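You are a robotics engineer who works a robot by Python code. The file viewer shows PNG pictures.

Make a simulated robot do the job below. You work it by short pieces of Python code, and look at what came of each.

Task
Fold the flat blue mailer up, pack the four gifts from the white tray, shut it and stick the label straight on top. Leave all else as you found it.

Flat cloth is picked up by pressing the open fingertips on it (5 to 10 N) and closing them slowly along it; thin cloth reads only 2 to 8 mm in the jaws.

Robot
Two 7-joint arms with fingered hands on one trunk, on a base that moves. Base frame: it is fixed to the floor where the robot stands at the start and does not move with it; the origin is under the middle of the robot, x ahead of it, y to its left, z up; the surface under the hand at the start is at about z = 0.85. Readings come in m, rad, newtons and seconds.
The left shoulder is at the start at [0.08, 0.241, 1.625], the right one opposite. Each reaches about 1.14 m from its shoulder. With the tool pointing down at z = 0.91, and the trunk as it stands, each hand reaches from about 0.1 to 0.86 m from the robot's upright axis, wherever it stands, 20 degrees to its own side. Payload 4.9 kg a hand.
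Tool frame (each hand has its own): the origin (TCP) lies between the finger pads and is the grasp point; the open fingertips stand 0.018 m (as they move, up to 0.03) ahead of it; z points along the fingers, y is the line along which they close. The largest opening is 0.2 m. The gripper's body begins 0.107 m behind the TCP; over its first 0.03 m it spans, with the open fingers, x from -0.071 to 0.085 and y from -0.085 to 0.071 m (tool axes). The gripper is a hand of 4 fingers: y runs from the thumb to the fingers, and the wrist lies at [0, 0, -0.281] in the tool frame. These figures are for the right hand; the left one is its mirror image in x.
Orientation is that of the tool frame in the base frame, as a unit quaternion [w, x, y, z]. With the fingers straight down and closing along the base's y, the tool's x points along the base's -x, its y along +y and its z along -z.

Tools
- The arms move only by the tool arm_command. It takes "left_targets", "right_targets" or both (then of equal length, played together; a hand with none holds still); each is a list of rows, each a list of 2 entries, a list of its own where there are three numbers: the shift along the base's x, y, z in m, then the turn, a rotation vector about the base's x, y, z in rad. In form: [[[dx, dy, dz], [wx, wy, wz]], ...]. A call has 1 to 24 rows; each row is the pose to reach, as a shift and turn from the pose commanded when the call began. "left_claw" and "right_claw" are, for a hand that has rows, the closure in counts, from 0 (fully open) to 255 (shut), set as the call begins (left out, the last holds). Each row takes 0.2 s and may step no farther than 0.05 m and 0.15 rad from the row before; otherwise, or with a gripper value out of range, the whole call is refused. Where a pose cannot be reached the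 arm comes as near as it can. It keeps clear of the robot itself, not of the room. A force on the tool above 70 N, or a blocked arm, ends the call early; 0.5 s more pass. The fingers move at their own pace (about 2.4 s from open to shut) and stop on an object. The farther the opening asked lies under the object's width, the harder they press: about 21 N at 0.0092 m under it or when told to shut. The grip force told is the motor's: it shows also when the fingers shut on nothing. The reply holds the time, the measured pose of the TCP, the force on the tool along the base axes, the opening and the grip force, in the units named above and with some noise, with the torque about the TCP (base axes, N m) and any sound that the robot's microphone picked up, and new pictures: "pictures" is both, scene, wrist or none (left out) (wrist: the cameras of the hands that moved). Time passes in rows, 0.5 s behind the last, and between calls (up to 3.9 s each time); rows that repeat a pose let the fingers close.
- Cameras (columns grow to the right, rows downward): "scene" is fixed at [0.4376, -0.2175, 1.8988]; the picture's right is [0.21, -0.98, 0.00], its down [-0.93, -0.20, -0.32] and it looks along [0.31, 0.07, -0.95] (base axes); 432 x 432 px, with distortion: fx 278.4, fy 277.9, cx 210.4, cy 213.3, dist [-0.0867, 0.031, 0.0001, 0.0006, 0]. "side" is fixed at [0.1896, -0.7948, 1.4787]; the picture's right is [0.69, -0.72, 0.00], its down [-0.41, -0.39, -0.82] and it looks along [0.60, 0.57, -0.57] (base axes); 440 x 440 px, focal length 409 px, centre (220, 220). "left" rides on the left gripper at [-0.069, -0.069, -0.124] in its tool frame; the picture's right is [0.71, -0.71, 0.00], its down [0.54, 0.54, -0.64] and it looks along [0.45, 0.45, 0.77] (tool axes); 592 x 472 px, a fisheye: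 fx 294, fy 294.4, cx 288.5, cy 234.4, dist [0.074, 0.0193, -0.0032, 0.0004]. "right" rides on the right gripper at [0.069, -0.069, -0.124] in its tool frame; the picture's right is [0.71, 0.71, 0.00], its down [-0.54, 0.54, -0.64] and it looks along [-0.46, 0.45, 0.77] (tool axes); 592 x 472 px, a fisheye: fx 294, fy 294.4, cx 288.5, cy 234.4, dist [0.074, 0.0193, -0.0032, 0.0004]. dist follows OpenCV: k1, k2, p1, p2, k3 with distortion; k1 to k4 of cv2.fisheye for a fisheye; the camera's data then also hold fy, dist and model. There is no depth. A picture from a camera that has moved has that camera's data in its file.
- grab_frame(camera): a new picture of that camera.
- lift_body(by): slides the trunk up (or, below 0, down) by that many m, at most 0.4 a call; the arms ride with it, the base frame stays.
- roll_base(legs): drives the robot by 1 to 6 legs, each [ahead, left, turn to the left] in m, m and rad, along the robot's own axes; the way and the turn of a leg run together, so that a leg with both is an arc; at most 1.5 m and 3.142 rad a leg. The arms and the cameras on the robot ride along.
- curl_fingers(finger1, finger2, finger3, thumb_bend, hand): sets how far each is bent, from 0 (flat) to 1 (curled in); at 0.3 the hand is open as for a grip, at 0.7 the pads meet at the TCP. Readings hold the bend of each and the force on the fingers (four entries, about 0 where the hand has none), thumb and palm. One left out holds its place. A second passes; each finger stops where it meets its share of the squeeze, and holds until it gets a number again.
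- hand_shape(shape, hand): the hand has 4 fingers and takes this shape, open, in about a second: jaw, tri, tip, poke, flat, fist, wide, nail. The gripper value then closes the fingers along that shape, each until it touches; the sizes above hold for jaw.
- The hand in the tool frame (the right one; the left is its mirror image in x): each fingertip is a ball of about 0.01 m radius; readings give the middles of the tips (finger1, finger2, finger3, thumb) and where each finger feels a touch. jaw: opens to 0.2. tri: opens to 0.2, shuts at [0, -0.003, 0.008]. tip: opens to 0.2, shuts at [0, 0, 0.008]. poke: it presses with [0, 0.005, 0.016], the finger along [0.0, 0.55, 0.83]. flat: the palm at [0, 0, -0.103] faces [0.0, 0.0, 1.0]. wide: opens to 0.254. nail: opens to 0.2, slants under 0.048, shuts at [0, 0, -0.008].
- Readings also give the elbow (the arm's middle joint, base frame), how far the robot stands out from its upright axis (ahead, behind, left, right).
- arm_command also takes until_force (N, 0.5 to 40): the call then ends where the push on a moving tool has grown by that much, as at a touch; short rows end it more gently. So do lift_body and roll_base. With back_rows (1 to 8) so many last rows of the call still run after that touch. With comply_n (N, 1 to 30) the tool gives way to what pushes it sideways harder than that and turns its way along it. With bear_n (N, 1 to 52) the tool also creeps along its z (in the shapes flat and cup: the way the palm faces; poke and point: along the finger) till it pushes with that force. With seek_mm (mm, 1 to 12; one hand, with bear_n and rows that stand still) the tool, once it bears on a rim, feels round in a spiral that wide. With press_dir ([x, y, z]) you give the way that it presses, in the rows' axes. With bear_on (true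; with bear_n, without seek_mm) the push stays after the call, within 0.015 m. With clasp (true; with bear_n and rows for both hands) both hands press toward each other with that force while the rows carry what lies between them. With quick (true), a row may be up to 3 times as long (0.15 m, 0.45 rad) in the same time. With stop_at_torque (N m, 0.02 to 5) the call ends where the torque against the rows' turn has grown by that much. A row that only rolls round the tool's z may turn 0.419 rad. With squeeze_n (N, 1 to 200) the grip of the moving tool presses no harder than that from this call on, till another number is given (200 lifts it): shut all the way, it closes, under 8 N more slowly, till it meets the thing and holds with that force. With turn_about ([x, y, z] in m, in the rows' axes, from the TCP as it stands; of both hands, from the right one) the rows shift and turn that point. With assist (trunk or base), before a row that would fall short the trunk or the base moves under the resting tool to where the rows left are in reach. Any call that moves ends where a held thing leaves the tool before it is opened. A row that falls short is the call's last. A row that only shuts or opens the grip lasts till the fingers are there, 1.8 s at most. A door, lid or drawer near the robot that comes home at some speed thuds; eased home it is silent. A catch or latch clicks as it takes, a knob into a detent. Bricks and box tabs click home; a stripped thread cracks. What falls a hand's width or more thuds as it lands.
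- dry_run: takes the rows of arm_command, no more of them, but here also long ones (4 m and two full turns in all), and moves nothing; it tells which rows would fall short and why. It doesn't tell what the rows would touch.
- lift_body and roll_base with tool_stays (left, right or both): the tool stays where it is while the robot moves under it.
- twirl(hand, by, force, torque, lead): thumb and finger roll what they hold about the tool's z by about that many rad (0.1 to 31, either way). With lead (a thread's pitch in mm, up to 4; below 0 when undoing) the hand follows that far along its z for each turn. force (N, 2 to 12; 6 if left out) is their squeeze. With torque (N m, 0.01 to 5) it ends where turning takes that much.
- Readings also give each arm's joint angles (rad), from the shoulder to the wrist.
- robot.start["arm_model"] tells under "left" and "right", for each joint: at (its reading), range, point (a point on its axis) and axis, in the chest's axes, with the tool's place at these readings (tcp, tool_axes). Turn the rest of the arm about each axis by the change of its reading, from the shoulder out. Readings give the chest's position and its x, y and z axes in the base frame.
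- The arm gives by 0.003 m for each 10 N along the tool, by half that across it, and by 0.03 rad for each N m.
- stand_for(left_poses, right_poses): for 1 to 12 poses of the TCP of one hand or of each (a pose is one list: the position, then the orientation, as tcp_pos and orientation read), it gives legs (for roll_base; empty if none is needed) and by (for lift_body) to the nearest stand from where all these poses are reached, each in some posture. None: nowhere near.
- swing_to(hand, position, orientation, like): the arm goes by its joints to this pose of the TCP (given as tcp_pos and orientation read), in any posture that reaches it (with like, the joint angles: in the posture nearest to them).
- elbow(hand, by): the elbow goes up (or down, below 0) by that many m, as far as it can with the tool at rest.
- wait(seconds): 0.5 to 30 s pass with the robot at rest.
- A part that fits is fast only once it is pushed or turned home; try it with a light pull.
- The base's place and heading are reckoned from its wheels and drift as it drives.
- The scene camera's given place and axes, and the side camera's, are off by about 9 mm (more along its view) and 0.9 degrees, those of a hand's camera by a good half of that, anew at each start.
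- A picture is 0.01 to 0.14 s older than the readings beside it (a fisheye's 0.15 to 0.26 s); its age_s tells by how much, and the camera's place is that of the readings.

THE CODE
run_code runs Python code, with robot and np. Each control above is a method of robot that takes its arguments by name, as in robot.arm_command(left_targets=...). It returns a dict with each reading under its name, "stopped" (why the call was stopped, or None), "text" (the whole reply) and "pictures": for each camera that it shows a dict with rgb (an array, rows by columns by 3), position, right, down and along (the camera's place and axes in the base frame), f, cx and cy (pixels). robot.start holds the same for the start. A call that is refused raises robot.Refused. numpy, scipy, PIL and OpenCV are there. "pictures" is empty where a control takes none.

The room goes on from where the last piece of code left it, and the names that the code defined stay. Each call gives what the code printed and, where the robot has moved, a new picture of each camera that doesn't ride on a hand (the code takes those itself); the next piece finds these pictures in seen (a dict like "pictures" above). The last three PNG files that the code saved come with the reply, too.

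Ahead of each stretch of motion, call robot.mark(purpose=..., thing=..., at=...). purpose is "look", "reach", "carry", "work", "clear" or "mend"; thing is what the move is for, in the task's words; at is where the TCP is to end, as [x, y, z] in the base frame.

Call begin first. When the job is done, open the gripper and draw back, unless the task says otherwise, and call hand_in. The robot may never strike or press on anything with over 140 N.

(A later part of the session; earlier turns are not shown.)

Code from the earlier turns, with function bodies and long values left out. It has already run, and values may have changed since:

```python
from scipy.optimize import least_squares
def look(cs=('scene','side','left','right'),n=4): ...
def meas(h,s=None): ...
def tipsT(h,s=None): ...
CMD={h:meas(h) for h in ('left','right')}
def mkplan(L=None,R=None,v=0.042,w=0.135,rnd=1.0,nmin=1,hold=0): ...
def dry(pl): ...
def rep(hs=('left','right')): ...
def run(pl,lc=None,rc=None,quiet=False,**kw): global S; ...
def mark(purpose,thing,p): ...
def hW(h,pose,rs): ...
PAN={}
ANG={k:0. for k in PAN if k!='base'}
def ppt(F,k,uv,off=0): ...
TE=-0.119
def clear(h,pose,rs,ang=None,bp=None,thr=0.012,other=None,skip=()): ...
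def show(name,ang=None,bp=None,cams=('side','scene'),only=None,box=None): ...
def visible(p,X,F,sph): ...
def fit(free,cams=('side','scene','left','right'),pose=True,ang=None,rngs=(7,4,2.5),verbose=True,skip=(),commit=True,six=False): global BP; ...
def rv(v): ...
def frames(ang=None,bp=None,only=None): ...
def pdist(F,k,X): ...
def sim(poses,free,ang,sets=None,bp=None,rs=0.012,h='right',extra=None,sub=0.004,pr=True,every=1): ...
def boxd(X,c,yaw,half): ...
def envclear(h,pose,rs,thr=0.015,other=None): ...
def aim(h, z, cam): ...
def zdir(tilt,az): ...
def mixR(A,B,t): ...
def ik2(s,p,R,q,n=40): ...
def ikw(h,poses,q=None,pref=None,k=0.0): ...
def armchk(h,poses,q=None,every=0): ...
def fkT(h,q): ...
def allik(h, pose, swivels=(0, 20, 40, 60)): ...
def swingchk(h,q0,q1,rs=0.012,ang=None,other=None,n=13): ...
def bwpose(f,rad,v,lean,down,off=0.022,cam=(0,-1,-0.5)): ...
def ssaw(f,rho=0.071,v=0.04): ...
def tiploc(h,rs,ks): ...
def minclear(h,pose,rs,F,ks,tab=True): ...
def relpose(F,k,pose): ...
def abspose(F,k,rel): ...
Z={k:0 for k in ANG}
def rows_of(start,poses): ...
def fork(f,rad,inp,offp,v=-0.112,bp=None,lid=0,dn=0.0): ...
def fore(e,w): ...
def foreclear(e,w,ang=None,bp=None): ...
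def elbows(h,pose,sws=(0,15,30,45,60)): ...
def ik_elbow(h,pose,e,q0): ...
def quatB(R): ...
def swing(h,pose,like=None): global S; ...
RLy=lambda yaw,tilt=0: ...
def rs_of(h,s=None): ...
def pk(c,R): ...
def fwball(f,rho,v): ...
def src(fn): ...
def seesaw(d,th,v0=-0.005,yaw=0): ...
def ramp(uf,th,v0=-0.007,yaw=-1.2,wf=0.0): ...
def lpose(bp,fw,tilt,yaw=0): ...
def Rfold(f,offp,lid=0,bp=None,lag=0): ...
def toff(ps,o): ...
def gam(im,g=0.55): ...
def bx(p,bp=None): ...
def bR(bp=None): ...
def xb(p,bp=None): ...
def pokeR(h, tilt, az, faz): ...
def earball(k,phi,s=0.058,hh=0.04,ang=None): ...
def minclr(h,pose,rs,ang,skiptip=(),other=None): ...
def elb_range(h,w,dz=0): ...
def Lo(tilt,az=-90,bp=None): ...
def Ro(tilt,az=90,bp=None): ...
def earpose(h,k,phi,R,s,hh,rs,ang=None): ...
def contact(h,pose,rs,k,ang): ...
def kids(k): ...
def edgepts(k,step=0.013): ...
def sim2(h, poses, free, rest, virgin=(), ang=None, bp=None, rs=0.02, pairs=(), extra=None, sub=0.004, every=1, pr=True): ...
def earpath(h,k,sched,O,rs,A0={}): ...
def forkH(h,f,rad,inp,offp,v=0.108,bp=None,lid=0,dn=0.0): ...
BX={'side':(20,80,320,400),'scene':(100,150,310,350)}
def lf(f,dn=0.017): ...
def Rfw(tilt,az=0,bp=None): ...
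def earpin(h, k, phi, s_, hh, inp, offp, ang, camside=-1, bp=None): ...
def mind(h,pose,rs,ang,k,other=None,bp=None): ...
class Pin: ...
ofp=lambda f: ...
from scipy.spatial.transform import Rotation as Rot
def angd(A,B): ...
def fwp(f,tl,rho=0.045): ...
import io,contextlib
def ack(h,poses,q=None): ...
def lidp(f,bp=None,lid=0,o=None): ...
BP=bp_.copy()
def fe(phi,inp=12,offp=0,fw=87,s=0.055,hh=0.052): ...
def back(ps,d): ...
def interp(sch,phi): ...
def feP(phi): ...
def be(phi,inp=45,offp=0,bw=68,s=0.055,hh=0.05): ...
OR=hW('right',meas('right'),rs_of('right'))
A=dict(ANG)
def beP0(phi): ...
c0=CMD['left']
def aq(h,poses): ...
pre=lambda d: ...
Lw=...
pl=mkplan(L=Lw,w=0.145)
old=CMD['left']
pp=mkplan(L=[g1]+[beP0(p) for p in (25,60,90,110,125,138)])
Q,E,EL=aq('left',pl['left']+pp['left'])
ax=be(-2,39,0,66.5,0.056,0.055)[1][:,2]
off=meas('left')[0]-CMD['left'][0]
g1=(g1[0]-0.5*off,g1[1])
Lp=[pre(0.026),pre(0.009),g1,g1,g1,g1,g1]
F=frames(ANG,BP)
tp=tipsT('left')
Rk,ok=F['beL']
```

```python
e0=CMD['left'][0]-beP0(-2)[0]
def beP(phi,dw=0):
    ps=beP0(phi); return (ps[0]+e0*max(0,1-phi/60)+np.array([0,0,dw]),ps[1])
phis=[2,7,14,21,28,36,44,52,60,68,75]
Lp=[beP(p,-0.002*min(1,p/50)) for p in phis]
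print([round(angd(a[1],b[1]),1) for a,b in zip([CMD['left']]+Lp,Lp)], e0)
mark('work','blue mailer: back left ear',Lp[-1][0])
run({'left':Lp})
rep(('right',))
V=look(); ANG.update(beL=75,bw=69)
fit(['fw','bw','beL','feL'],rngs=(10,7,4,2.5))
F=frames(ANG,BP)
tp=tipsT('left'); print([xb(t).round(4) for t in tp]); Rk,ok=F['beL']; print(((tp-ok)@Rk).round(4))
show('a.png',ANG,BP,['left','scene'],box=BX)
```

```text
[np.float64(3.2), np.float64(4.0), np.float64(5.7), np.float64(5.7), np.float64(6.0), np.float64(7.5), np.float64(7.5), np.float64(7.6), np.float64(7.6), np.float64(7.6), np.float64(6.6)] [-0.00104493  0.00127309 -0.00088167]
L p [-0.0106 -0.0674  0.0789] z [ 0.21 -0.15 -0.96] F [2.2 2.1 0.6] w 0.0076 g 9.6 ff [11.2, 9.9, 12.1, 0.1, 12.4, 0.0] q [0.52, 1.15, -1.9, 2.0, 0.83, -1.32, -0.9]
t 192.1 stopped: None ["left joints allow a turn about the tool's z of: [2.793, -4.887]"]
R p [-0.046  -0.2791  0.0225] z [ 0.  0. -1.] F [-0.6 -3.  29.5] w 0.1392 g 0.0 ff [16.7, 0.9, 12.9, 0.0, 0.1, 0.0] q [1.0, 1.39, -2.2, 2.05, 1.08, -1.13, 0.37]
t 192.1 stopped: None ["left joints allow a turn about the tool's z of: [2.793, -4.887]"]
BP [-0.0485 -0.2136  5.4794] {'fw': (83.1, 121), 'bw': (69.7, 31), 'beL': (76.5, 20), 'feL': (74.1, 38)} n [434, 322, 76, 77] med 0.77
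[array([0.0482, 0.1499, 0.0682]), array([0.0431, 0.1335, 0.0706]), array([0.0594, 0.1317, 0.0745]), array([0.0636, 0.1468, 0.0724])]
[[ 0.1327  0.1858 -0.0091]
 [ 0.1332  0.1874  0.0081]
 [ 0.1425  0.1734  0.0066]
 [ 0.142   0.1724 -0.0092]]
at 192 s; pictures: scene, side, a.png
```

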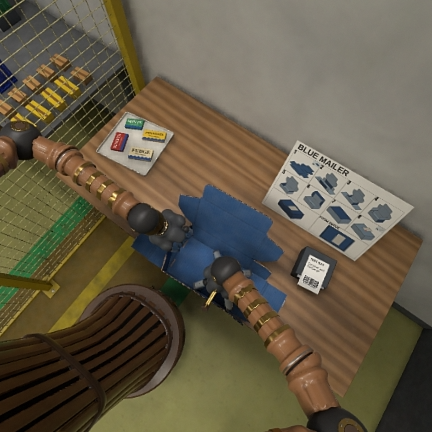

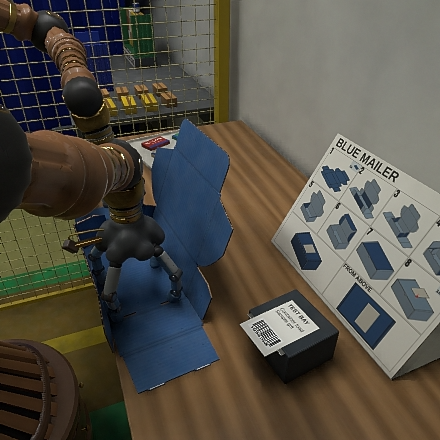

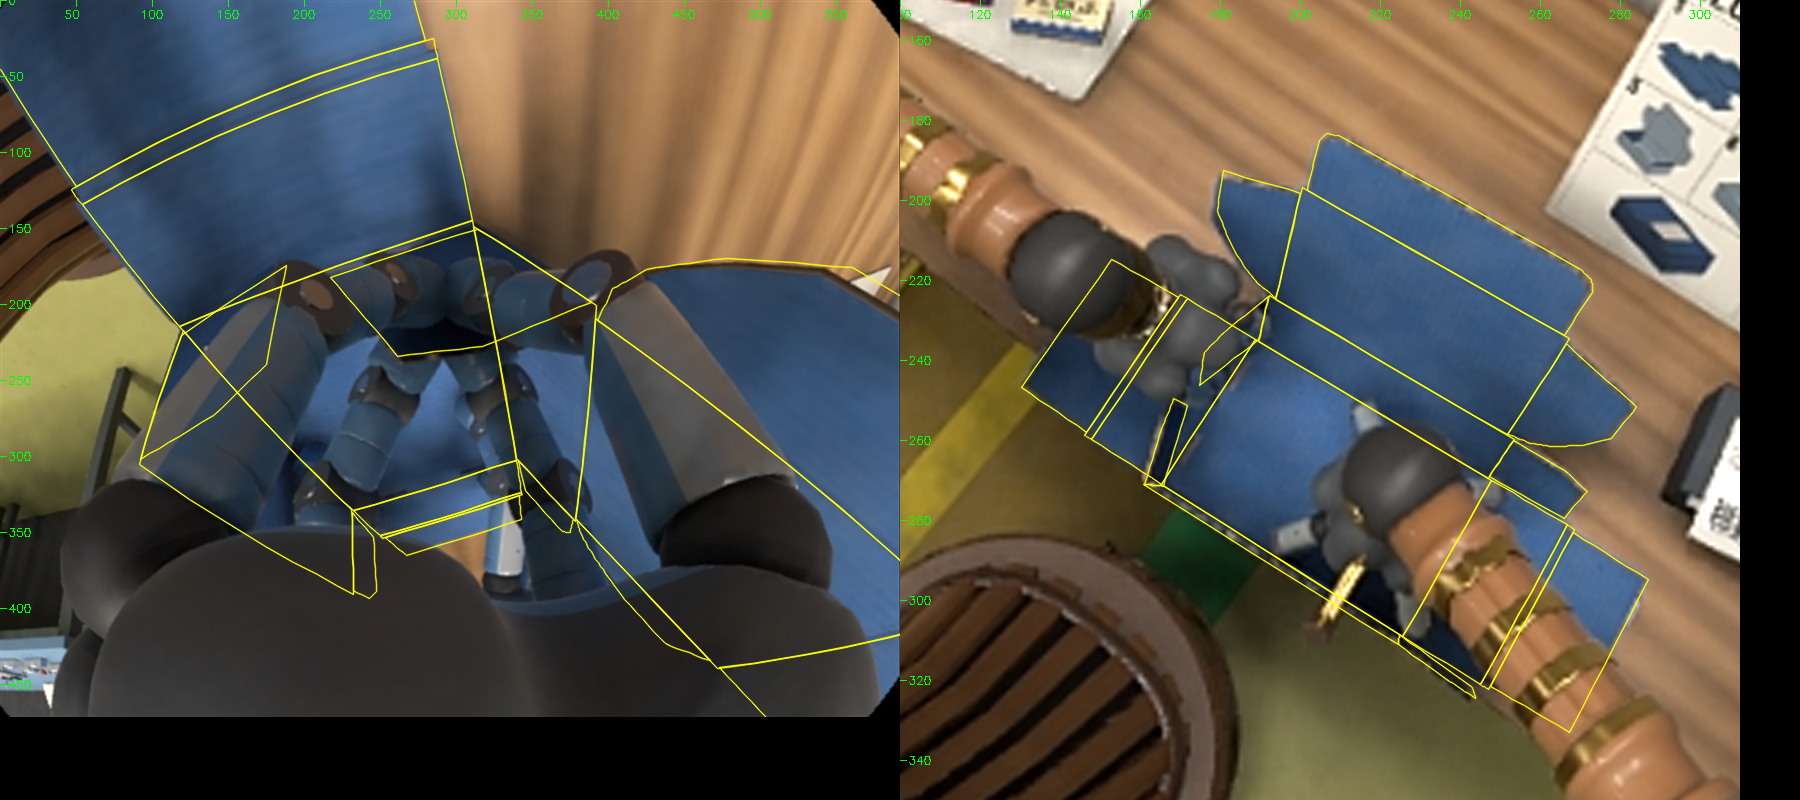

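```python
SBE=[(60,36,0,69),(90,33,4,69),(110,31,10,69),(125,30,16,68.5),(140,30,22,68.5)]
def beP0(phi):
    inp,offp,bw=interp(SBE,phi); return be(phi,inp,offp,bw,0.0525,0.0555)
e0=CMD['left'][0]-beP0(76.5)[0]; print(e0, meas('left')[0]-CMD['left'][0])
def beP(phi):
    ps=beP0(phi); return (ps[0]+e0*max(0.3,1-(phi-76.5)/40),ps[1])
for p in (110,125,132,137):
    a=dict(A); a['beL']=p; a['bw']=69; print(p,clear('left',beP(p),[0.011]*4,a,BP,thr=0.015,other=OR,skip=('beL',)))
phis=[82,90,98,106,114,121,127,132,135,136,136]
Lp=[beP(p) for p in phis]
print([round(angd(a[1],b[1]),1) for a,b in zip([CMD['left']]+Lp,Lp)], e0)
mark('work','blue mailer: back left ear',Lp[-1][0])
run({'left':Lp})
rep(('right',))
V=look(); ANG.update(beL=136,bw=69)
fit(['fw','bw','beL','feL'],rngs=(10,7,4,2.5))
F=frames(ANG,BP)
tp=tipsT('left'); print([xb(t).round(4) for t in tp]); Rk,ok=F['beL']; print(((tp-ok)@Rk).round(4))
show('a.png',ANG,BP,['left','scene'],box=BX)
```

```text
[-0.00247701  0.002019   -0.00135831] [ 0.0015598  -0.00111726  0.0009542 ]
110 {}
125 {'lid': (13, 'f3 prox'), 'other': (31, 'f2 prox', 'palm')}
132 {'lid': (10, 'f3 prox'), 'other': (24, 'f2 prox', 'f2 prox')}
137 {'bw': (12, 'f3 tip'), 'lid': (7, 'f3 prox'), 'other': (19, 'f2 prox', 'f2 prox')}
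[np.float64(6.6), np.float64(7.5), np.float64(7.1), np.float64(7.1), np.float64(7.0), np.float64(6.1), np.float64(5.2), np.float64(4.4), np.float64(2.6), np.float64(0.9), np.float64(0.0)] [-0.00247701  0.002019   -0.00135831]
L p [ 0.0082 -0.1185  0.0739] z [ 0.22  0.12 -0.97] F [-1.5  2.8 -2.2] w 0.0067 g 9.5 ff [19.4, 12.5, 13.0, 0.0, 10.6, 0.0] q [0.22, 1.0, -1.66, 1.75, 0.76, -1.71, -0.06]
t 194.5 stopped: None ["left joints allow a turn about the tool's z of: [3.316, -3.84]"]
R p [-0.0464 -0.2787  0.0226] z [ 0.  0. -1.] F [ 0.1 -2.4 28.9] w 0.1393 g 0.1 ff [15.8, 0.5, 13.6, 0.0, 0.0, 0.1] q [1.0, 1.39, -2.19, 2.05, 1.08, -1.13, 0.38]
t 194.5 stopped: None ["left joints allow a turn about the tool's z of: [3.316, -3.84]"]
BP [-0.0476 -0.2134  5.3169] {'fw': (82.9, 141), 'bw': (71.6, 22), 'beL': (138.8, 13), 'feL': (74.5, 43)} n [411, 276, 68, 78] med 0.76
[array([0.0557, 0.0919, 0.0635]), array([0.066 , 0.0778, 0.0642]), array([0.0777, 0.0882, 0.0688]), array([0.0675, 0.1021, 0.068 ])]
[[ 0.1324  0.1833 -0.01  ]
 [ 0.1363  0.1875  0.0064]
 [ 0.1444  0.1733  0.0068]
 [ 0.1404  0.1691 -0.0094]]
at 195 s; pictures: scene, side, a.png
```

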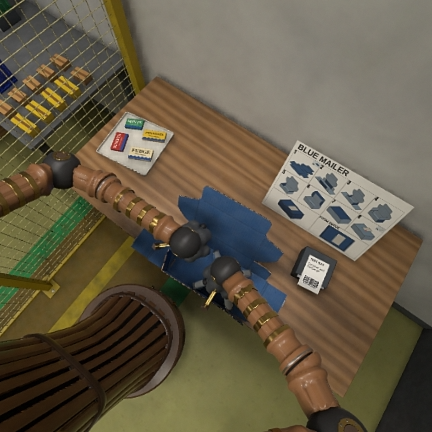

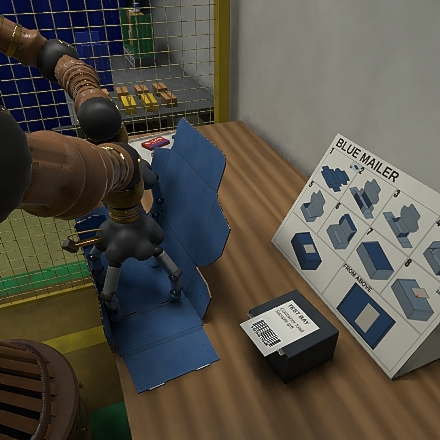

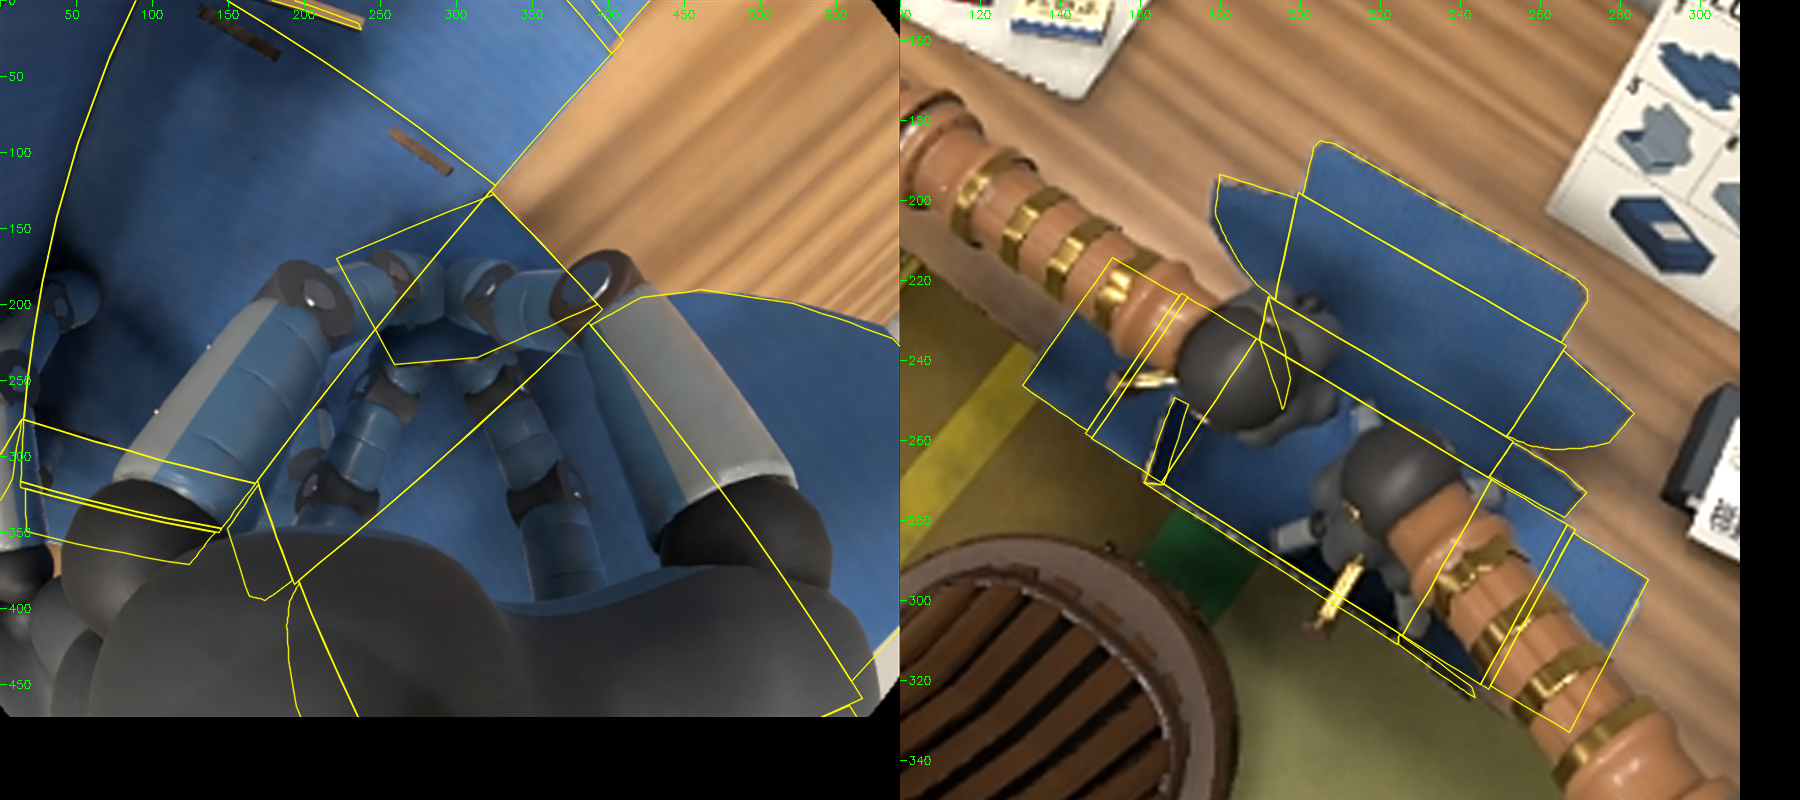

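```python
def beP2(phi):
    inp,offp,bw=interp(SBE,phi); t=(136-phi)/(136-84)
    ps=be(phi,inp,offp,bw-2.2*t,0.0525-0.001*t,0.0555+0.0005*t); return (ps[0]+e0*0.3,ps[1])
phis=[132,126,118,110,102,94,88,84]
Lp=[beP2(p) for p in phis]
print([round(angd(a[1],b[1]),1) for a,b in zip([CMD['left']]+Lp,Lp)])
mark('work','blue mailer: back left ear',Lp[-1][0])
run({'left':Lp})
rep(('right',))
V=look(); ANG.update(beL=85,bw=67)
fit(['fw','bw','beL','feL'],rngs=(10,7,4,2.5))
F=frames(ANG,BP)
tp=tipsT('left'); Rk,ok=F['beL']; print(((tp-ok)@Rk).round(4))
show('a.png',ANG,BP,['left','scene'],box=BX)
print({k:PAN[k] for k in ('soL','ssL','siL')})
```

```text
[np.float64(3.7), np.float64(5.3), np.float64(7.0), np.float64(7.0), np.float64(7.1), np.float64(7.0), np.float64(5.4), np.float64(3.7)]
L p [-0.0066 -0.0755  0.0806] z [ 0.18 -0.09 -0.98] F [-1.7  0.6  1.9] w 0.0067 g 9.8 ff [14.2, 13.1, 12.8, 0.0, 10.9, 0.0] q [0.46, 1.12, -1.83, 1.95, 0.88, -1.42, -0.8]
t 196.5 stopped: None ["left joints allow a turn about the tool's z of: [2.793, -4.712]"]
R p [-0.0464 -0.2784  0.0229] z [ 0.    0.01 -1.  ] F [-2.  -3.  29.7] w 0.1399 g 0.1 ff [16.1, 2.9, 11.9, 0.0, 0.0, 0.1] q [1.0, 1.39, -2.19, 2.05, 1.08, -1.13, 0.38]
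t 196.5 stopped: None ["left joints allow a turn about the tool's z of: [2.793, -4.712]"]
BP [-0.0482 -0.2133  5.3813] {'fw': (82.7, 125), 'bw': (66.7, 36), 'beL': (81.3, 16), 'feL': (74.4, 55)} n [437, 322, 86, 77] med 0.71
[[ 0.1326  0.1869 -0.004 ]
 [ 0.1332  0.1863  0.0131]
 [ 0.1417  0.173   0.0113]
 [ 0.1423  0.1721 -0.0071]]
{'soL': ('base', (0, np.float64(0.13085388752475915)), (0, 1), [(np.float64(-0.08186009354502749), np.float64(0.13085388752475915)), (np.float64(0.08186009354502749), np.float64(0.13085388752475915)), (np.float64(0.08186009354502749), np.float64(0.211)), (np.float64(-0.08186009354502749), np.float64(0.211))]), 'ssL': ('soL', (0, np.float64(0.211)), (0, 1), [(np.float64(-0.08186009354502749), np.float64(0.211)), (np.float64(0.08186009354502749), np.float64(0.211)), (np.float64(0.08186009354502749), np.float64(0.219)), (np.float64(-0.08186009354502749), np.float64(0.219))]), 'siL': ('ssL', (0, np.float64(0.219)), (0, 1), [(-0.0785, np.float64(0.219)), (0.0785, np.float64(0.219)), (0.0765, np.float64(0.29824880886368565)), (-0.0765, np.float64(0.29824880886368565))])}
at 197 s; pictures: scene, side, a.png
```

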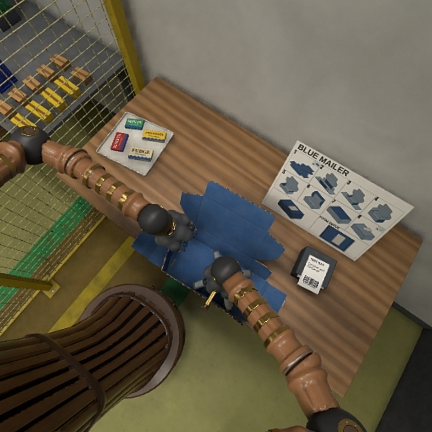

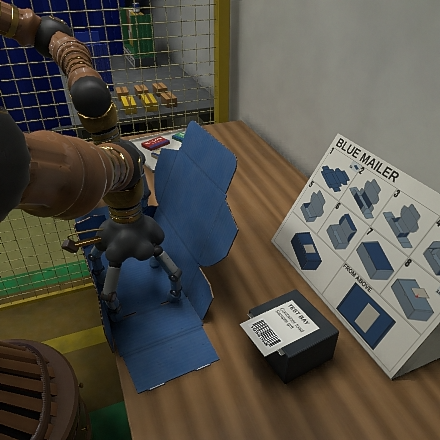

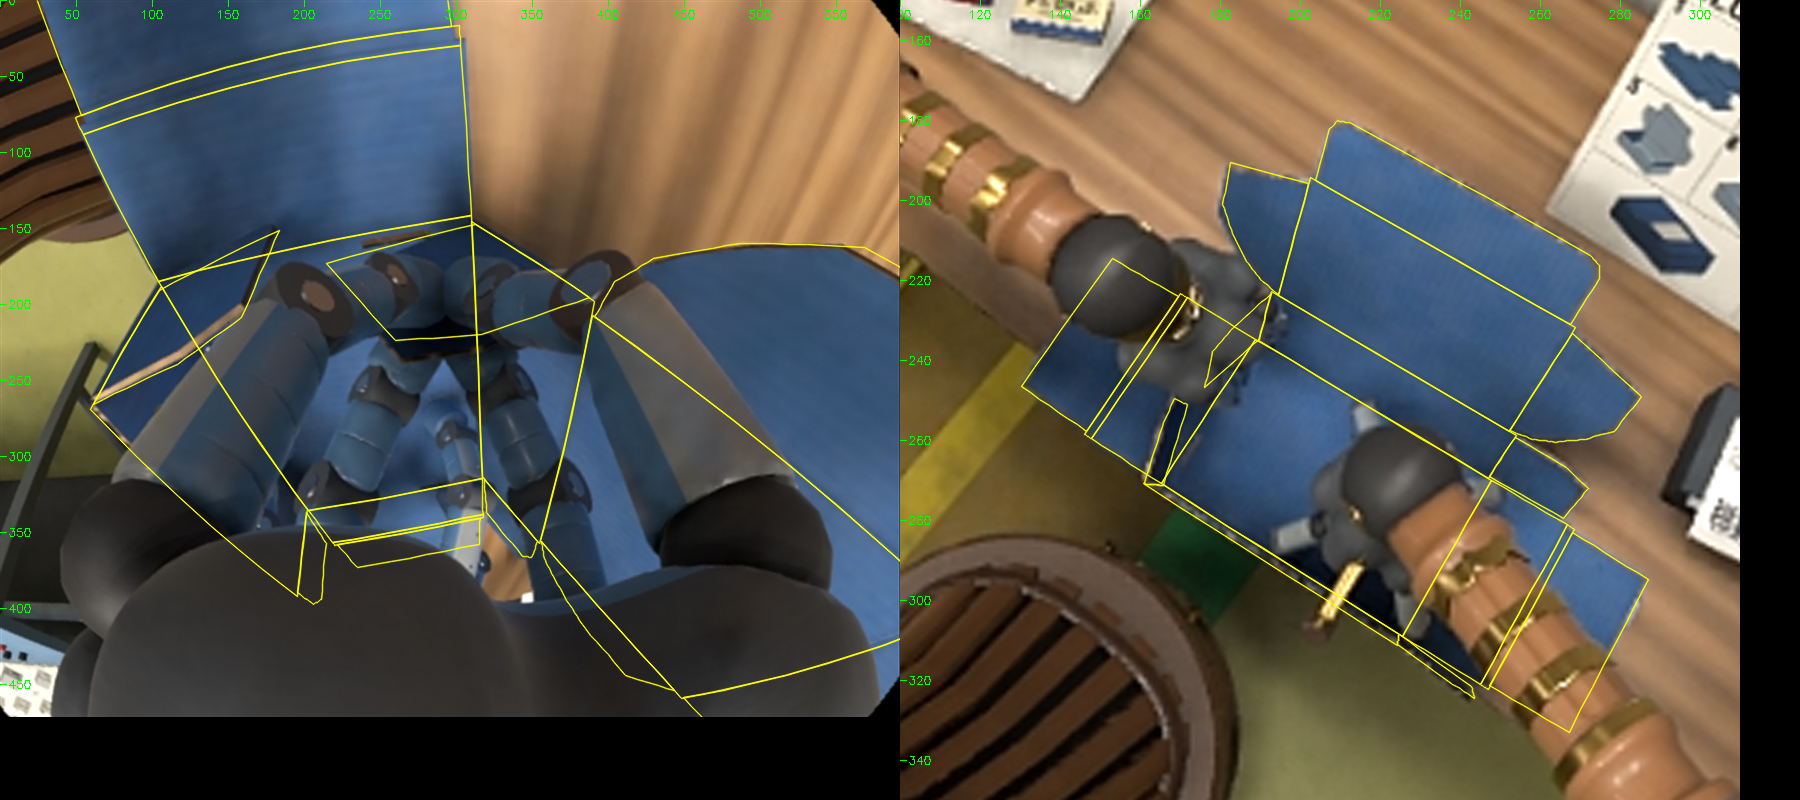

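```python
def Rsw(h,sig,tau,bp=None):
    sg=1 if h=='left' else -1
    R0=aim(h,(0,0,-1),(-1,0,0))
    return bR(bp)@Rot.from_euler('x',-sg*tau,degrees=True).as_matrix()@Rot.from_euler('y',-sig,degrees=True).as_matrix()@R0
print((bR().T@Rsw('left',45,15)[:,2]).round(2))
def tipsOf(h,ps,rs):
    W=hW(h,ps,rs); return np.array([W[W[:,4]==3*k+2][-1,:3] for k in range(4)])
ps=(bx((0,0,0)),Rsw('left',0,0)); print([xb(t).round(3) for t in tipsOf('left',ps,[0.05]*4)])
ps=(bx((0,0,0)),Rsw('right',0,0)); print([xb(t).round(3) for t in tipsOf('right',ps,[0.05]*4)])
F=frames(Z,np.array([0,0,0])); print(ppt(F,'siL',(0,0.25)),ppt(F,'siL',(0,0.25),0.01))
a=dict(Z); a.update(soL=90,ssL=90,siL=90); F=frames(a,np.array([0,0,0])); print(ppt(F,'soL',(0,0.211)),ppt(F,'siL',(0,0.219)),ppt(F,'siL',(0,0.298)),ppt(F,'siL',(0,0.298),0.01))
print(pdist(F,'soL',np.array([[0,0.151,0.04],[0,0.111,0.04]])))
```

```text
[ 0.71 -0.18 -0.68]
[array([-0.035, -0.035, -0.008]), array([ 0.035, -0.035, -0.008]), array([ 0.035,  0.035, -0.008]), array([-0.035,  0.035, -0.008])]
[array([-0.035,  0.035, -0.008]), array([ 0.035,  0.035, -0.008]), array([ 0.035, -0.035, -0.008]), array([-0.035, -0.035, -0.008])]
[0.     0.25   0.0015] [0.     0.25   0.0115]
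[0.         0.13085389 0.08164611] [0.         0.12285389 0.08164611] [0.         0.12285389 0.00264611] [0.         0.13285389 0.00264611]
[0.01864611 0.01835389]
at 197 s; pictures: none, as the robot has not moved
```

```python
def sideang(sd,so,beta,base=None):
    a=dict(ANG if base is None else base); a['so'+sd]=so; a['ss'+sd]=beta/2; a['si'+sd]=beta/2; return a
def swpose(h,so,beta,u,ell,sig,tau,r,bp=None,fing=(0,)):
    sd='L' if h=='left' else 'R'; sg=1 if h=='left' else -1
    F=frames(sideang(sd,so,beta),BP if bp is None else bp); k='si'+sd
    R=Rsw(h,sig,tau,bp); p0=ppt(F,k,(u,sg*(0.219+ell))); n=p0-ppt(F,k,(u,sg*(0.219+ell)),1.0)
    t0=tipsOf(h,(np.zeros(3),R),[r]*4)[0]
    for d in np.arange(0.04,0.0,-0.0005):
        p=p0+n*d-t0; W=hW(h,(p,R),[r]*4); m=np.isin(W[:,4]//3,fing)&(W[:,4]<12)
        if (pdist(F,k,W[m,:3])-W[m,3]).min()<=0: break
    return (p,R)
FN=['f1','f2','f3','th']
def fclr(h,ps,r,a,other=None,thr=0.015,bp=None):
    F=frames(a,BP if bp is None else bp); W=hW(h,ps,[r]*4 if np.isscalar(r) else r); out={}
    for g,nm in enumerate(FN+['body']):
        m=(W[:,4]//3==g) if g<4 else W[:,4]>=12
        for k in F:
            d=(pdist(F,k,W[m,:3])-W[m,3]).min()
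            if d<thr: out[nm+':'+k]=int(round(d*1000))
        X=W[m]; d=(np.hypot(np.maximum(TE-X[:,0],0),np.maximum(X[:,2],0))-X[:,3]).min()
        if d<thr: out[nm+':table']=int(round(d*1000))
    if other is not None:
        D=np.linalg.norm(W[:,None,:3]-other[None,:,:3],axis=2)-W[:,None,3]-other[None,:,3]
        if D.min()<0.04: out['other']=int(round(D.min()*1000))
    return out
ANG.update(beL=76,feL=75,lid=0,bw=66)
SW=[(0,0,-0.063,0.064,45,12),(15,0,-0.06,0.064,45,13),(30,0,-0.054,0.064,45,15),(50,0,-0.047,0.065,45,18),(70,0,-0.042,0.065,45,21),(90,0,-0.04,0.064,42,24),(91,20,-0.038,0.06,32,22),(91,45,-0.036,0.055,18,17),(91,70,-0.035,0.052,6,10),(90,90,-0.035,0.05,0,4)]
OR=hW('right',meas('right'),rs_of('right'))
P=[]
for s_ in SW:
    ps=swpose('left',*s_,0.05); P.append(ps)
    b=dict(ANG); 
    if s_[0]>60: b.update(feL=90,beL=90)
    print(s_,xb(ps[0]).round(3),fclr('left',ps,0.05,sideang('L',s_[0],s_[1],b),OR))
```

```text
(0, 0, -0.063, 0.064, 45, 12) [-0.044  0.324  0.001] {'f1:siL': 0, 'f1:table': 7, 'f2:siL': 12, 'f2:table': 15, 'f3:table': 0, 'th:table': 13}
(15, 0, -0.06, 0.064, 45, 13) [-0.041  0.326  0.038] {'f1:siL': 0, 'f1:table': 10, 'f2:siL': 6, 'th:table': 10}
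(30, 0, -0.054, 0.064, 45, 15) [-0.035  0.319  0.073] {'f1:siL': 0, 'f2:siL': 8}
(50, 0, -0.047, 0.065, 45, 18) [-0.028  0.295  0.118] {'f1:siL': 0}
(70, 0, -0.042, 0.065, 45, 21) [-0.023  0.249  0.153] {'f1:siL': 0}
(90, 0, -0.04, 0.064, 42, 24) [-0.019  0.19   0.166] {'f1:siL': 0}
(91, 20, -0.038, 0.06, 32, 22) [-0.012  0.161  0.161] {'f1:siL': 0}
(91, 45, -0.036, 0.055, 18, 17) [-0.005  0.135  0.144] {'f1:siL': 0}
(91, 70, -0.035, 0.052, 6, 10) [-0.001  0.117  0.123] {'f1:siL': 0, 'f2:siL': 7}
(90, 90, -0.035, 0.05, 0, 4) [0.    0.111 0.106] {'f1:siL': 0, 'f2:siL': 0, 'f3:beL': 6, 'f3:soL': 7, 'f3:ssL': 7, 'f3:siL': 9, 'th:feL': 10, 'th:soL': 7, 'th:ssL': 7, 'th:siL': 9}
at 197 s; pictures: none, as the robot has not moved
```

```python
SW=[(0,0,-0.063,0.065,49,3),(15,0,-0.06,0.066,49,7),(30,0,-0.055,0.066,49,12),(50,0,-0.048,0.066,48,17),(70,0,-0.042,0.066,46,21),(90,0,-0.04,0.064,42,24),(91,20,-0.038,0.06,32,22),(91,45,-0.036,0.055,18,17),(91,70,-0.035,0.052,6,10),(90,90,-0.035,0.05,0,4)]
P=[swpose('left',*s_,0.05) for s_ in SW]
for s_,ps in list(zip(SW,P))[:5]:
    print(s_,xb(ps[0]).round(3),fclr('left',ps,0.05,sideang('L',s_[0],s_[1]),OR))
def tipat(h,pb,R,r=0.05,k=0): return (bx(pb)-tipsOf(h,(np.zeros(3),R),[r]*4)[k],R)
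print(xb(tipsOf('left',P[0],[0.05]*4)[0]))
c0=CMD['left']; Rh=P[0][1]; print(angd(c0[1],Rh))
Lw=[(c0[0]+np.array([0,0,0.001]),c0[1],0.0006),back(c0,0.02)+(0.014,),back(c0,0.045),(bx((-0.015,0.24,0.125)),mixR(c0[1],Rh,0.5)),tipat('left',(-0.108,0.284,0.045),mixR(c0[1],Rh,0.93)),tipat('left',(-0.104,0.284,0.0),Rh)+(0.022,),tipat('left',(-0.092,0.284,-0.022),Rh)+(0.018,),tipat('left',(-0.068,0.284,-0.022),Rh)+(0.014,)]
pl=mkplan(L=Lw,w=0.145)
for i,ps in enumerate(pl['left']):
    r=min(0.05,0.011+0.042*0.2*(i+1))
    print(i,xb(ps[0]).round(3),round(r,3),fclr('left',ps,r,ANG,OR,thr=0.012), envclear('left',ps,[r]*4))
old=CMD['left']; CMD['left']=pl['left'][-1]
pp=mkplan(L=P); CMD['left']=old
ack('left',pl['left']); ack('left',pl['left']+pp['left'])
Q,E,EL=aq('left',pl['left']+pp['left']); print(Q.min(0).round(2),Q.max(0).round(2),E.max())
```

```text
(0, 0, -0.063, 0.065, 49, 3) [-0.046  0.321  0.011] {'f1:siL': 0, 'f1:table': 7, 'th:table': 13}
(15, 0, -0.06, 0.066, 49, 7) [-0.043  0.325  0.046] {'f1:siL': 0, 'f1:table': 12, 'f2:siL': 13, 'th:table': 13}
(30, 0, -0.055, 0.066, 49, 12) [-0.038  0.319  0.079] {'f1:siL': 0, 'f2:siL': 12}
(50, 0, -0.048, 0.066, 48, 17) [-0.03   0.294  0.121] {'f1:siL': 0}
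(70, 0, -0.042, 0.066, 46, 21) [-0.023  0.25   0.155] {'f1:siL': 0}
[-0.063   0.284  -0.0195]
100.36231126299703
0 [0.055 0.134 0.082] 0.019 {'f1:beL': -8, 'f2:beL': 9, 'f3:beL': 5, 'th:beL': -5} {}
1 [0.055 0.135 0.087] 0.028 {'f1:beL': -3, 'f3:beL': 11, 'th:beL': 1} {}
2 [0.051 0.137 0.102] 0.036 {'f1:beL': 5, 'th:beL': 11} {}
3 [0.045 0.145 0.118] 0.045 {} {}
4 [0.036 0.159 0.125] 0.05 {} {}
5 [0.026 0.175 0.125] 0.05 {} {}
6 [0.016 0.19  0.125] 0.05 {} {}
7 [0.006 0.206 0.125] 0.05 {} {}
8 [-0.004  0.222  0.125] 0.05 {} {}
9 [-0.015  0.238  0.123] 0.05 {} {}
10 [-0.027  0.253  0.117] 0.05 {} {}
11 [-0.04   0.267  0.108] 0.05 {} {}
12 [-0.053  0.281  0.099] 0.05 {} {}
13 [-0.066  0.295  0.09 ] 0.05 {} {}
14 [-0.078  0.309  0.08 ] 0.05 {} {}
15 [-0.085  0.317  0.065] 0.05 {} {}
16 [-0.086  0.32   0.046] 0.05 {} {}
17 [-0.083  0.321  0.027] 0.05 {'f1:siL': 11} {}
18 [-0.076  0.321  0.014] 0.05 {'f1:siL': 10} {}
19 [-0.064  0.321  0.008] 0.05 {'f1:siL': 9} {}
20 [-0.051  0.321  0.008] 0.05 {'f1:siL': 4, 'f1:table': 12} {'table': (12, 'f1 tip')}
left forearm-trunk 0.245 ik err 0.0815 last q [ 0.88  0.98 -2.57  2.24 -0.38 -1.66  1.25] elbow [-0.25  0.47  0.33] max|v| 0.51 min elbow w 0.29 | q4max 2.48 q6 -1.75 -1.41
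left forearm-trunk 0.245 ik err 0.0815 last q [ 0.41  0.97 -1.64  1.93  0.99 -1.64  0.79] elbow [-0.13  0.32  0.35] max|v| 0.51 min elbow w 0.29 | q4max 2.5 q6 -1.75 -1.41
[ 0.41  0.85 -2.57  1.93 -0.42 -1.75 -0.82] [ 1.25  1.14 -1.64  2.5   0.99 -1.41  1.28] 0.08150750795063309
at 197 s; pictures: none, as the robot has not moved
```

```python
for sig in (25,30,35,40):
  for tau in (0,5,10):
    Rh=Rsw('left',sig,tau)
    Lw=[back(c0,0.045),(bx((-0.015,0.24,0.125)),mixR(c0[1],Rh,0.5)),tipat('left',(-0.104,0.284,0.045),mixR(c0[1],Rh,0.93)),tipat('left',(-0.1,0.284,0.0),Rh),tipat('left',(-0.09,0.284,-0.022),Rh),tipat('left',(-0.066,0.284,-0.022),Rh)]
    P_=mkplan(L=Lw,w=0.145)['left']; Q,E,EL=aq('left',P_)
    print(sig,tau,len(P_),Q[-1].round(2),Q[:,2].min().round(2),Q[:,3].max().round(2),E.max().round(3),EL[:,1].max().round(2),fclr('left',P_[-1],0.05,ANG))
```

```text
25 0 14 [ 1.27  0.77 -2.36  2.25  0.09 -1.55  0.57] -2.4 2.43 0.0 0.49 {'f1:siL': -5, 'f1:table': 10, 'f2:siL': -7, 'f2:table': -4, 'f3:table': -4}
25 5 15 [ 1.38  0.78 -2.4   2.26  0.09 -1.43  0.54] -2.44 2.44 0.0 0.5 {'f1:siL': -6, 'f1:table': 10, 'f2:siL': -7, 'f2:table': -4, 'f3:table': -10}
25 10 15 [ 1.49  0.78 -2.44  2.26  0.11 -1.31  0.5 ] -2.48 2.45 0.0 0.51 {'f1:siL': -6, 'f1:table': 10, 'f2:siL': -8, 'f2:table': -5, 'f3:table': -12}
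30 0 15 [ 1.29  0.77 -2.44  2.27 -0.04 -1.53  0.62] -2.48 2.45 0.0 0.49 {'f1:siL': -3, 'f1:table': 10, 'f2:siL': -2, 'f2:table': 1, 'f3:table': 1}
30 5 15 [ 1.41  0.78 -2.48  2.27 -0.04 -1.41  0.59] -2.52 2.46 0.0 0.51 {'f1:siL': -4, 'f1:table': 10, 'f2:siL': -2, 'f2:table': 1, 'f3:table': -5}
30 10 15 [ 1.53  0.78 -2.52  2.28 -0.03 -1.28  0.56] -2.56 2.46 0.0 0.52 {'f1:siL': -4, 'f1:table': 10, 'f2:siL': -2, 'f2:table': 1, 'f3:table': -11}
35 0 15 [ 1.31  0.77 -2.51  2.27 -0.18 -1.52  0.66] -2.55 2.46 0.0 0.49 {'f1:siL': -2, 'f1:table': 10, 'f2:siL': 4, 'f2:table': 7, 'f3:table': 7}
35 5 15 [ 1.35  0.82 -2.54  2.28 -0.17 -1.4   0.72] -2.57 2.47 0.01 0.51 {'f1:siL': -2, 'f1:table': 10, 'f2:siL': 3, 'f2:table': 6, 'f3:table': 0}
35 10 15 [ 1.36  0.88 -2.56  2.28 -0.17 -1.28  0.8 ] -2.57 2.47 0.024 0.53 {'f1:siL': -2, 'f1:table': 10, 'f2:siL': 3, 'f2:table': 6, 'f3:table': -6}
40 0 15 [ 1.17  0.85 -2.55  2.26 -0.26 -1.55  0.85] -2.57 2.47 0.014 0.5 {'f1:siL': 0, 'f1:table': 10, 'f2:siL': 8, 'f2:table': 11, 'f3:table': 11}
40 5 15 [ 1.16  0.91 -2.57  2.27 -0.26 -1.45  0.96] -2.57 2.48 0.032 0.52 {'f1:siL': 0, 'f1:table': 10, 'f2:siL': 8, 'f2:table': 11, 'f3:table': 5}
40 10 15 [ 1.19  0.96 -2.57  2.27 -0.29 -1.35  1.05] -2.57 2.48 0.055 0.54 {'f1:siL': 0, 'f1:table': 10, 'f2:siL': 8, 'f2:table': 11, 'f3:table': -2}
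at 197 s; pictures: none, as the robot has not moved
```

```python
for sig,tau in ((40,0),(45,0),(49,3)):
    Rh=Rsw('left',sig,tau)
    Lw=[back(c0,0.045),(bx((-0.015,0.24,0.125)),mixR(c0[1],Rh,0.5)),tipat('left',(-0.104,0.284,0.045),mixR(c0[1],Rh,0.93)),tipat('left',(-0.1,0.284,0.0),Rh),tipat('left',(-0.09,0.284,-0.022),Rh),tipat('left',(-0.066,0.284,-0.022),Rh)]
    print(sig,tau); dry(mkplan(L=Lw,w=0.145))
```

```text
40 0
15 rows: every row is in reach
left fingertips at the last pose, as now bent (base frame): [[0.627, 0.142, 0.844], [0.64, 0.138, 0.855], [0.644, 0.153, 0.855], [0.631, 0.159, 0.844]]
45 0
15 rows: every row is in reach
left fingertips at the last pose, as now bent (base frame): [[0.626, 0.143, 0.846], [0.637, 0.139, 0.858], [0.642, 0.154, 0.858], [0.63, 0.159, 0.846]]
49 3
15 rows: every row is in reach
left fingertips at the last pose, as now bent (base frame): [[0.625, 0.144, 0.846], [0.636, 0.141, 0.859], [0.64, 0.156, 0.857], [0.629, 0.16, 0.845]]
at 197 s; pictures: scene, side
```

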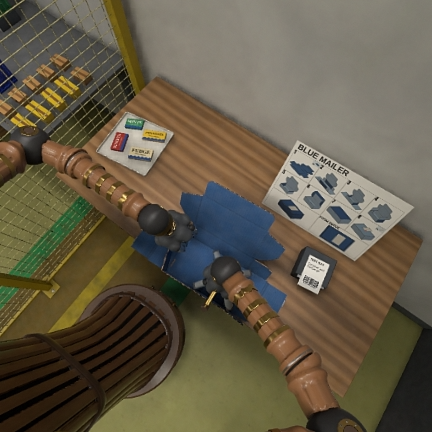

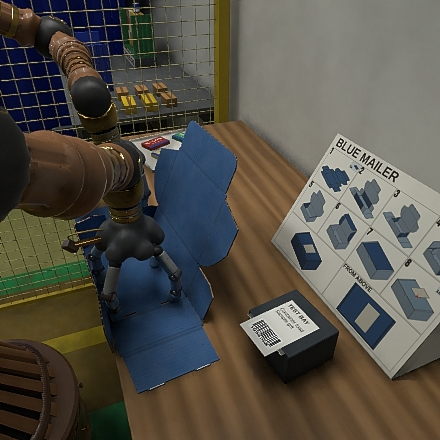

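```python
o=fkT('left',np.array([0.46,1.12,-1.83,1.95,0.88,-1.42,-0.8])); print([np.round(x,3) for x in o])
def ikb(h,poses,q=None,mg=0.03):
    rg=np.array(robot.start['arm_model'][h]['range']); lo,hi=rg[:,0]+mg,rg[:,1]-mg
    if q is None: q=aq(h,[CMD[h]])[0][0]
    out=[]
    for p,R in poses:
        q0=np.clip(q,lo+1e-6,hi-1e-6)
        def f(x):
            o=fkT(h,x); return np.concatenate([(o[0]-p)*1000,Rot.from_matrix(o[1]@R.T).as_rotvec()*300,(x-q0)*1.0])
        r=least_squares(f,q0,bounds=(lo,hi)); q=r.x; o=fkT(h,q)
        out.append((q,np.linalg.norm(r.fun[:6]),o[2],o[3]))
    return out
for sig,tau in ((38,0),(42,0),(45,0)):
    Rh=Rsw('left',sig,tau)
    Lw=[back(c0,0.045),(bx((-0.015,0.24,0.125)),mixR(c0[1],Rh,0.5)),tipat('left',(-0.104,0.284,0.045),mixR(c0[1],Rh,0.93)),tipat('left',(-0.1,0.284,0.0),Rh),tipat('left',(-0.09,0.284,-0.022),Rh),tipat('left',(-0.066,0.284,-0.022),Rh)]
    o=ikb('left',mkplan(L=Lw,w=0.145)['left'])
    print(sig,o[-1][0].round(2),max(x[1] for x in o).round(2),o[-1][2].round(2),max(x[2][1] for x in o).round(3),o[-1][3].round(2))
```

```text
[array([-0.015, -0.079,  0.083]), array([[ 0.683, -0.708,  0.179],
       [-0.704, -0.704, -0.094],
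       [ 0.193, -0.062, -0.979]]), array([[-0.484,  0.21 ,  0.714],
       [-0.483,  0.21 ,  0.604],
       [-0.376,  0.266,  0.546],
       [-0.111,  0.357,  0.4  ],
       [-0.072,  0.227,  0.373],
       [-0.065, -0.053,  0.358],
       [-0.053, -0.059,  0.29 ]])]
Traceback (most recent call last):
  File "code166", line 16, in <module>
    o=ikb('left',mkplan(L=Lw,w=0.145)['left'])
  File "code166", line 11, in ikb
    out.append((q,np.linalg.norm(r.fun[:6]),o[2],o[3]))
                                                 ~^^^
IndexError: tuple index out of range
at 197 s; pictures: none, as the robot has not moved
```

```python
def ikb(h,poses,q=None,mg=0.03):
    rg=np.array(robot.start['arm_model'][h]['range']); lo,hi=rg[:,0]+mg,rg[:,1]-mg
    if q is None: q=aq(h,[CMD[h]])[0][0]
    out=[]
    for p,R in poses:
        q0=np.clip(q,lo+1e-6,hi-1e-6)
        def f(x):
            o=fkT(h,x); return np.concatenate([(o[0]-p)*1000,Rot.from_matrix(o[1]@R.T).as_rotvec()*300,(x-q0)*1.0])
        r=least_squares(f,q0,bounds=(lo,hi)); q=r.x; o=fkT(h,q)
        out.append((q,np.linalg.norm(r.fun[:6]),o[2][3],o[2][5]))
    return out
for sig,tau in ((38,0),(42,0),(45,0)):
    Rh=Rsw('left',sig,tau)
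    Lw=[back(c0,0.045),(bx((-0.015,0.24,0.125)),mixR(c0[1],Rh,0.5)),tipat('left',(-0.104,0.284,0.045),mixR(c0[1],Rh,0.93)),tipat('left',(-0.1,0.284,0.0),Rh),tipat('left',(-0.09,0.284,-0.022),Rh),tipat('left',(-0.066,0.284,-0.022),Rh)]
    o=ikb('left',mkplan(L=Lw,w=0.145)['left'])
    print(sig,o[-1][0].round(2),max(x[1] for x in o).round(2),o[-1][2].round(2),max(x[2][1] for x in o).round(3),o[-1][3].round(2))
```

```text
38 [ 0.93  0.99 -2.51  2.27 -0.12 -1.58  1.07] 0.12 [-0.26  0.48  0.33] 0.499 [-0.29  0.08  0.23]
42 [ 0.92  0.97 -2.54  2.26 -0.19 -1.63  1.1 ] 11.29 [-0.26  0.48  0.32] 0.499 [-0.31  0.08  0.22]
45 [ 0.87  0.97 -2.54  2.25 -0.22 -1.67  1.13] 19.38 [-0.25  0.47  0.32] 0.497 [-0.31  0.07  0.21]
at 197 s; pictures: none, as the robot has not moved
```

```python
def Rsw(h,sig,tau,bp=None,gam=0):
    sg=1 if h=='left' else -1
    R0=aim(h,(0,0,-1),(-1,0,0))
    return bR(bp)@Rot.from_euler('z',sg*gam,degrees=True).as_matrix()@Rot.from_euler('x',-sg*tau,degrees=True).as_matrix()@Rot.from_euler('y',-sig,degrees=True).as_matrix()@R0
Rh=Rsw('left',38,0,gam=-4)
Lw=[(c0[0]+np.array([0,0,0.001]),c0[1],0.0006),back(c0,0.02)+(0.014,),back(c0,0.045),(bx((-0.015,0.24,0.125)),mixR(c0[1],Rh,0.5)),tipat('left',(-0.102,0.284,0.05),mixR(c0[1],Rh,0.93)),tipat('left',(-0.1,0.284,0.004),Rh)+(0.022,)]
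pl=mkplan(L=Lw,w=0.145)
for i,ps in enumerate(pl['left']):
    r=min(0.05,0.011+0.042*0.2*(i+1))
    c=fclr('left',ps,r,ANG,OR,thr=0.012)
    if c: print(i,xb(ps[0]).round(3),round(r,3),c)
print(len(pl['left']))
q=ack('left',pl['left']+[tipat('left',(-0.09,0.284,-0.02),Rh),tipat('left',(-0.066,0.284,-0.02),Rh)])
mark('reach','blue mailer: left side flap',pl['left'][-1][0])
run(pl,lc=153)
V=look()
fit(['fw','bw','beL','feL'],rngs=(10,7,4,2.5))
print([xb(t).round(4) for t in tipsT('left')], tipsT('left')[:,0])
show('a.png',ANG,BP,['left','scene'],box=BX)
```

```text
0 [0.055 0.134 0.082] 0.019 {'f1:beL': -8, 'f2:beL': 9, 'f3:beL': 5, 'th:beL': -5}
1 [0.055 0.135 0.087] 0.028 {'f1:beL': -3, 'f3:beL': 11, 'th:beL': 1}
2 [0.052 0.137 0.102] 0.036 {'f1:beL': 5, 'th:beL': 11}
16 [-0.075  0.318  0.032] 0.05 {'f1:siL': 10}
17
left forearm-trunk 0.267 ik err 0.0166 last q [ 1.16  0.89 -2.53  2.28 -0.2  -1.49  0.8 ] elbow [-0.33  0.5   0.3 ] max|v| 0.50 min elbow w 0.28 | q4max 2.48 q6 -1.6 -1.41
L p [-0.1537  0.0924  0.0317] z [ 0.62  0.01 -0.79] F [-0.  -0.9 -0.1] w 0.0797 g 0.0 ff [0.0, 0.0, 0.0, 0.1, 0.1, 0.1] q [-0.01, -0.67, -0.35, 2.37, -0.39, -1.08, -0.49]
t 204.1 stopped: None ["left joints allow a turn about the tool's z of: [3.665, 0.0]"]
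BP [-0.0483 -0.2136  5.4307] {'fw': (83.3, 126), 'bw': (65.6, 33), 'beL': (69.3, 40), 'feL': (74.2, 55)} n [433, 424, 64, 77] med 0.67
[array([-0.101 ,  0.2812,  0.0042]), array([-0.0464,  0.2782,  0.0466]), array([-0.041 ,  0.3472,  0.0472]), array([-0.0961,  0.3513,  0.0037])] [-0.17544273 -0.12081377 -0.12193965 -0.17722925]
at 204 s; pictures: scene, side, a.png
```

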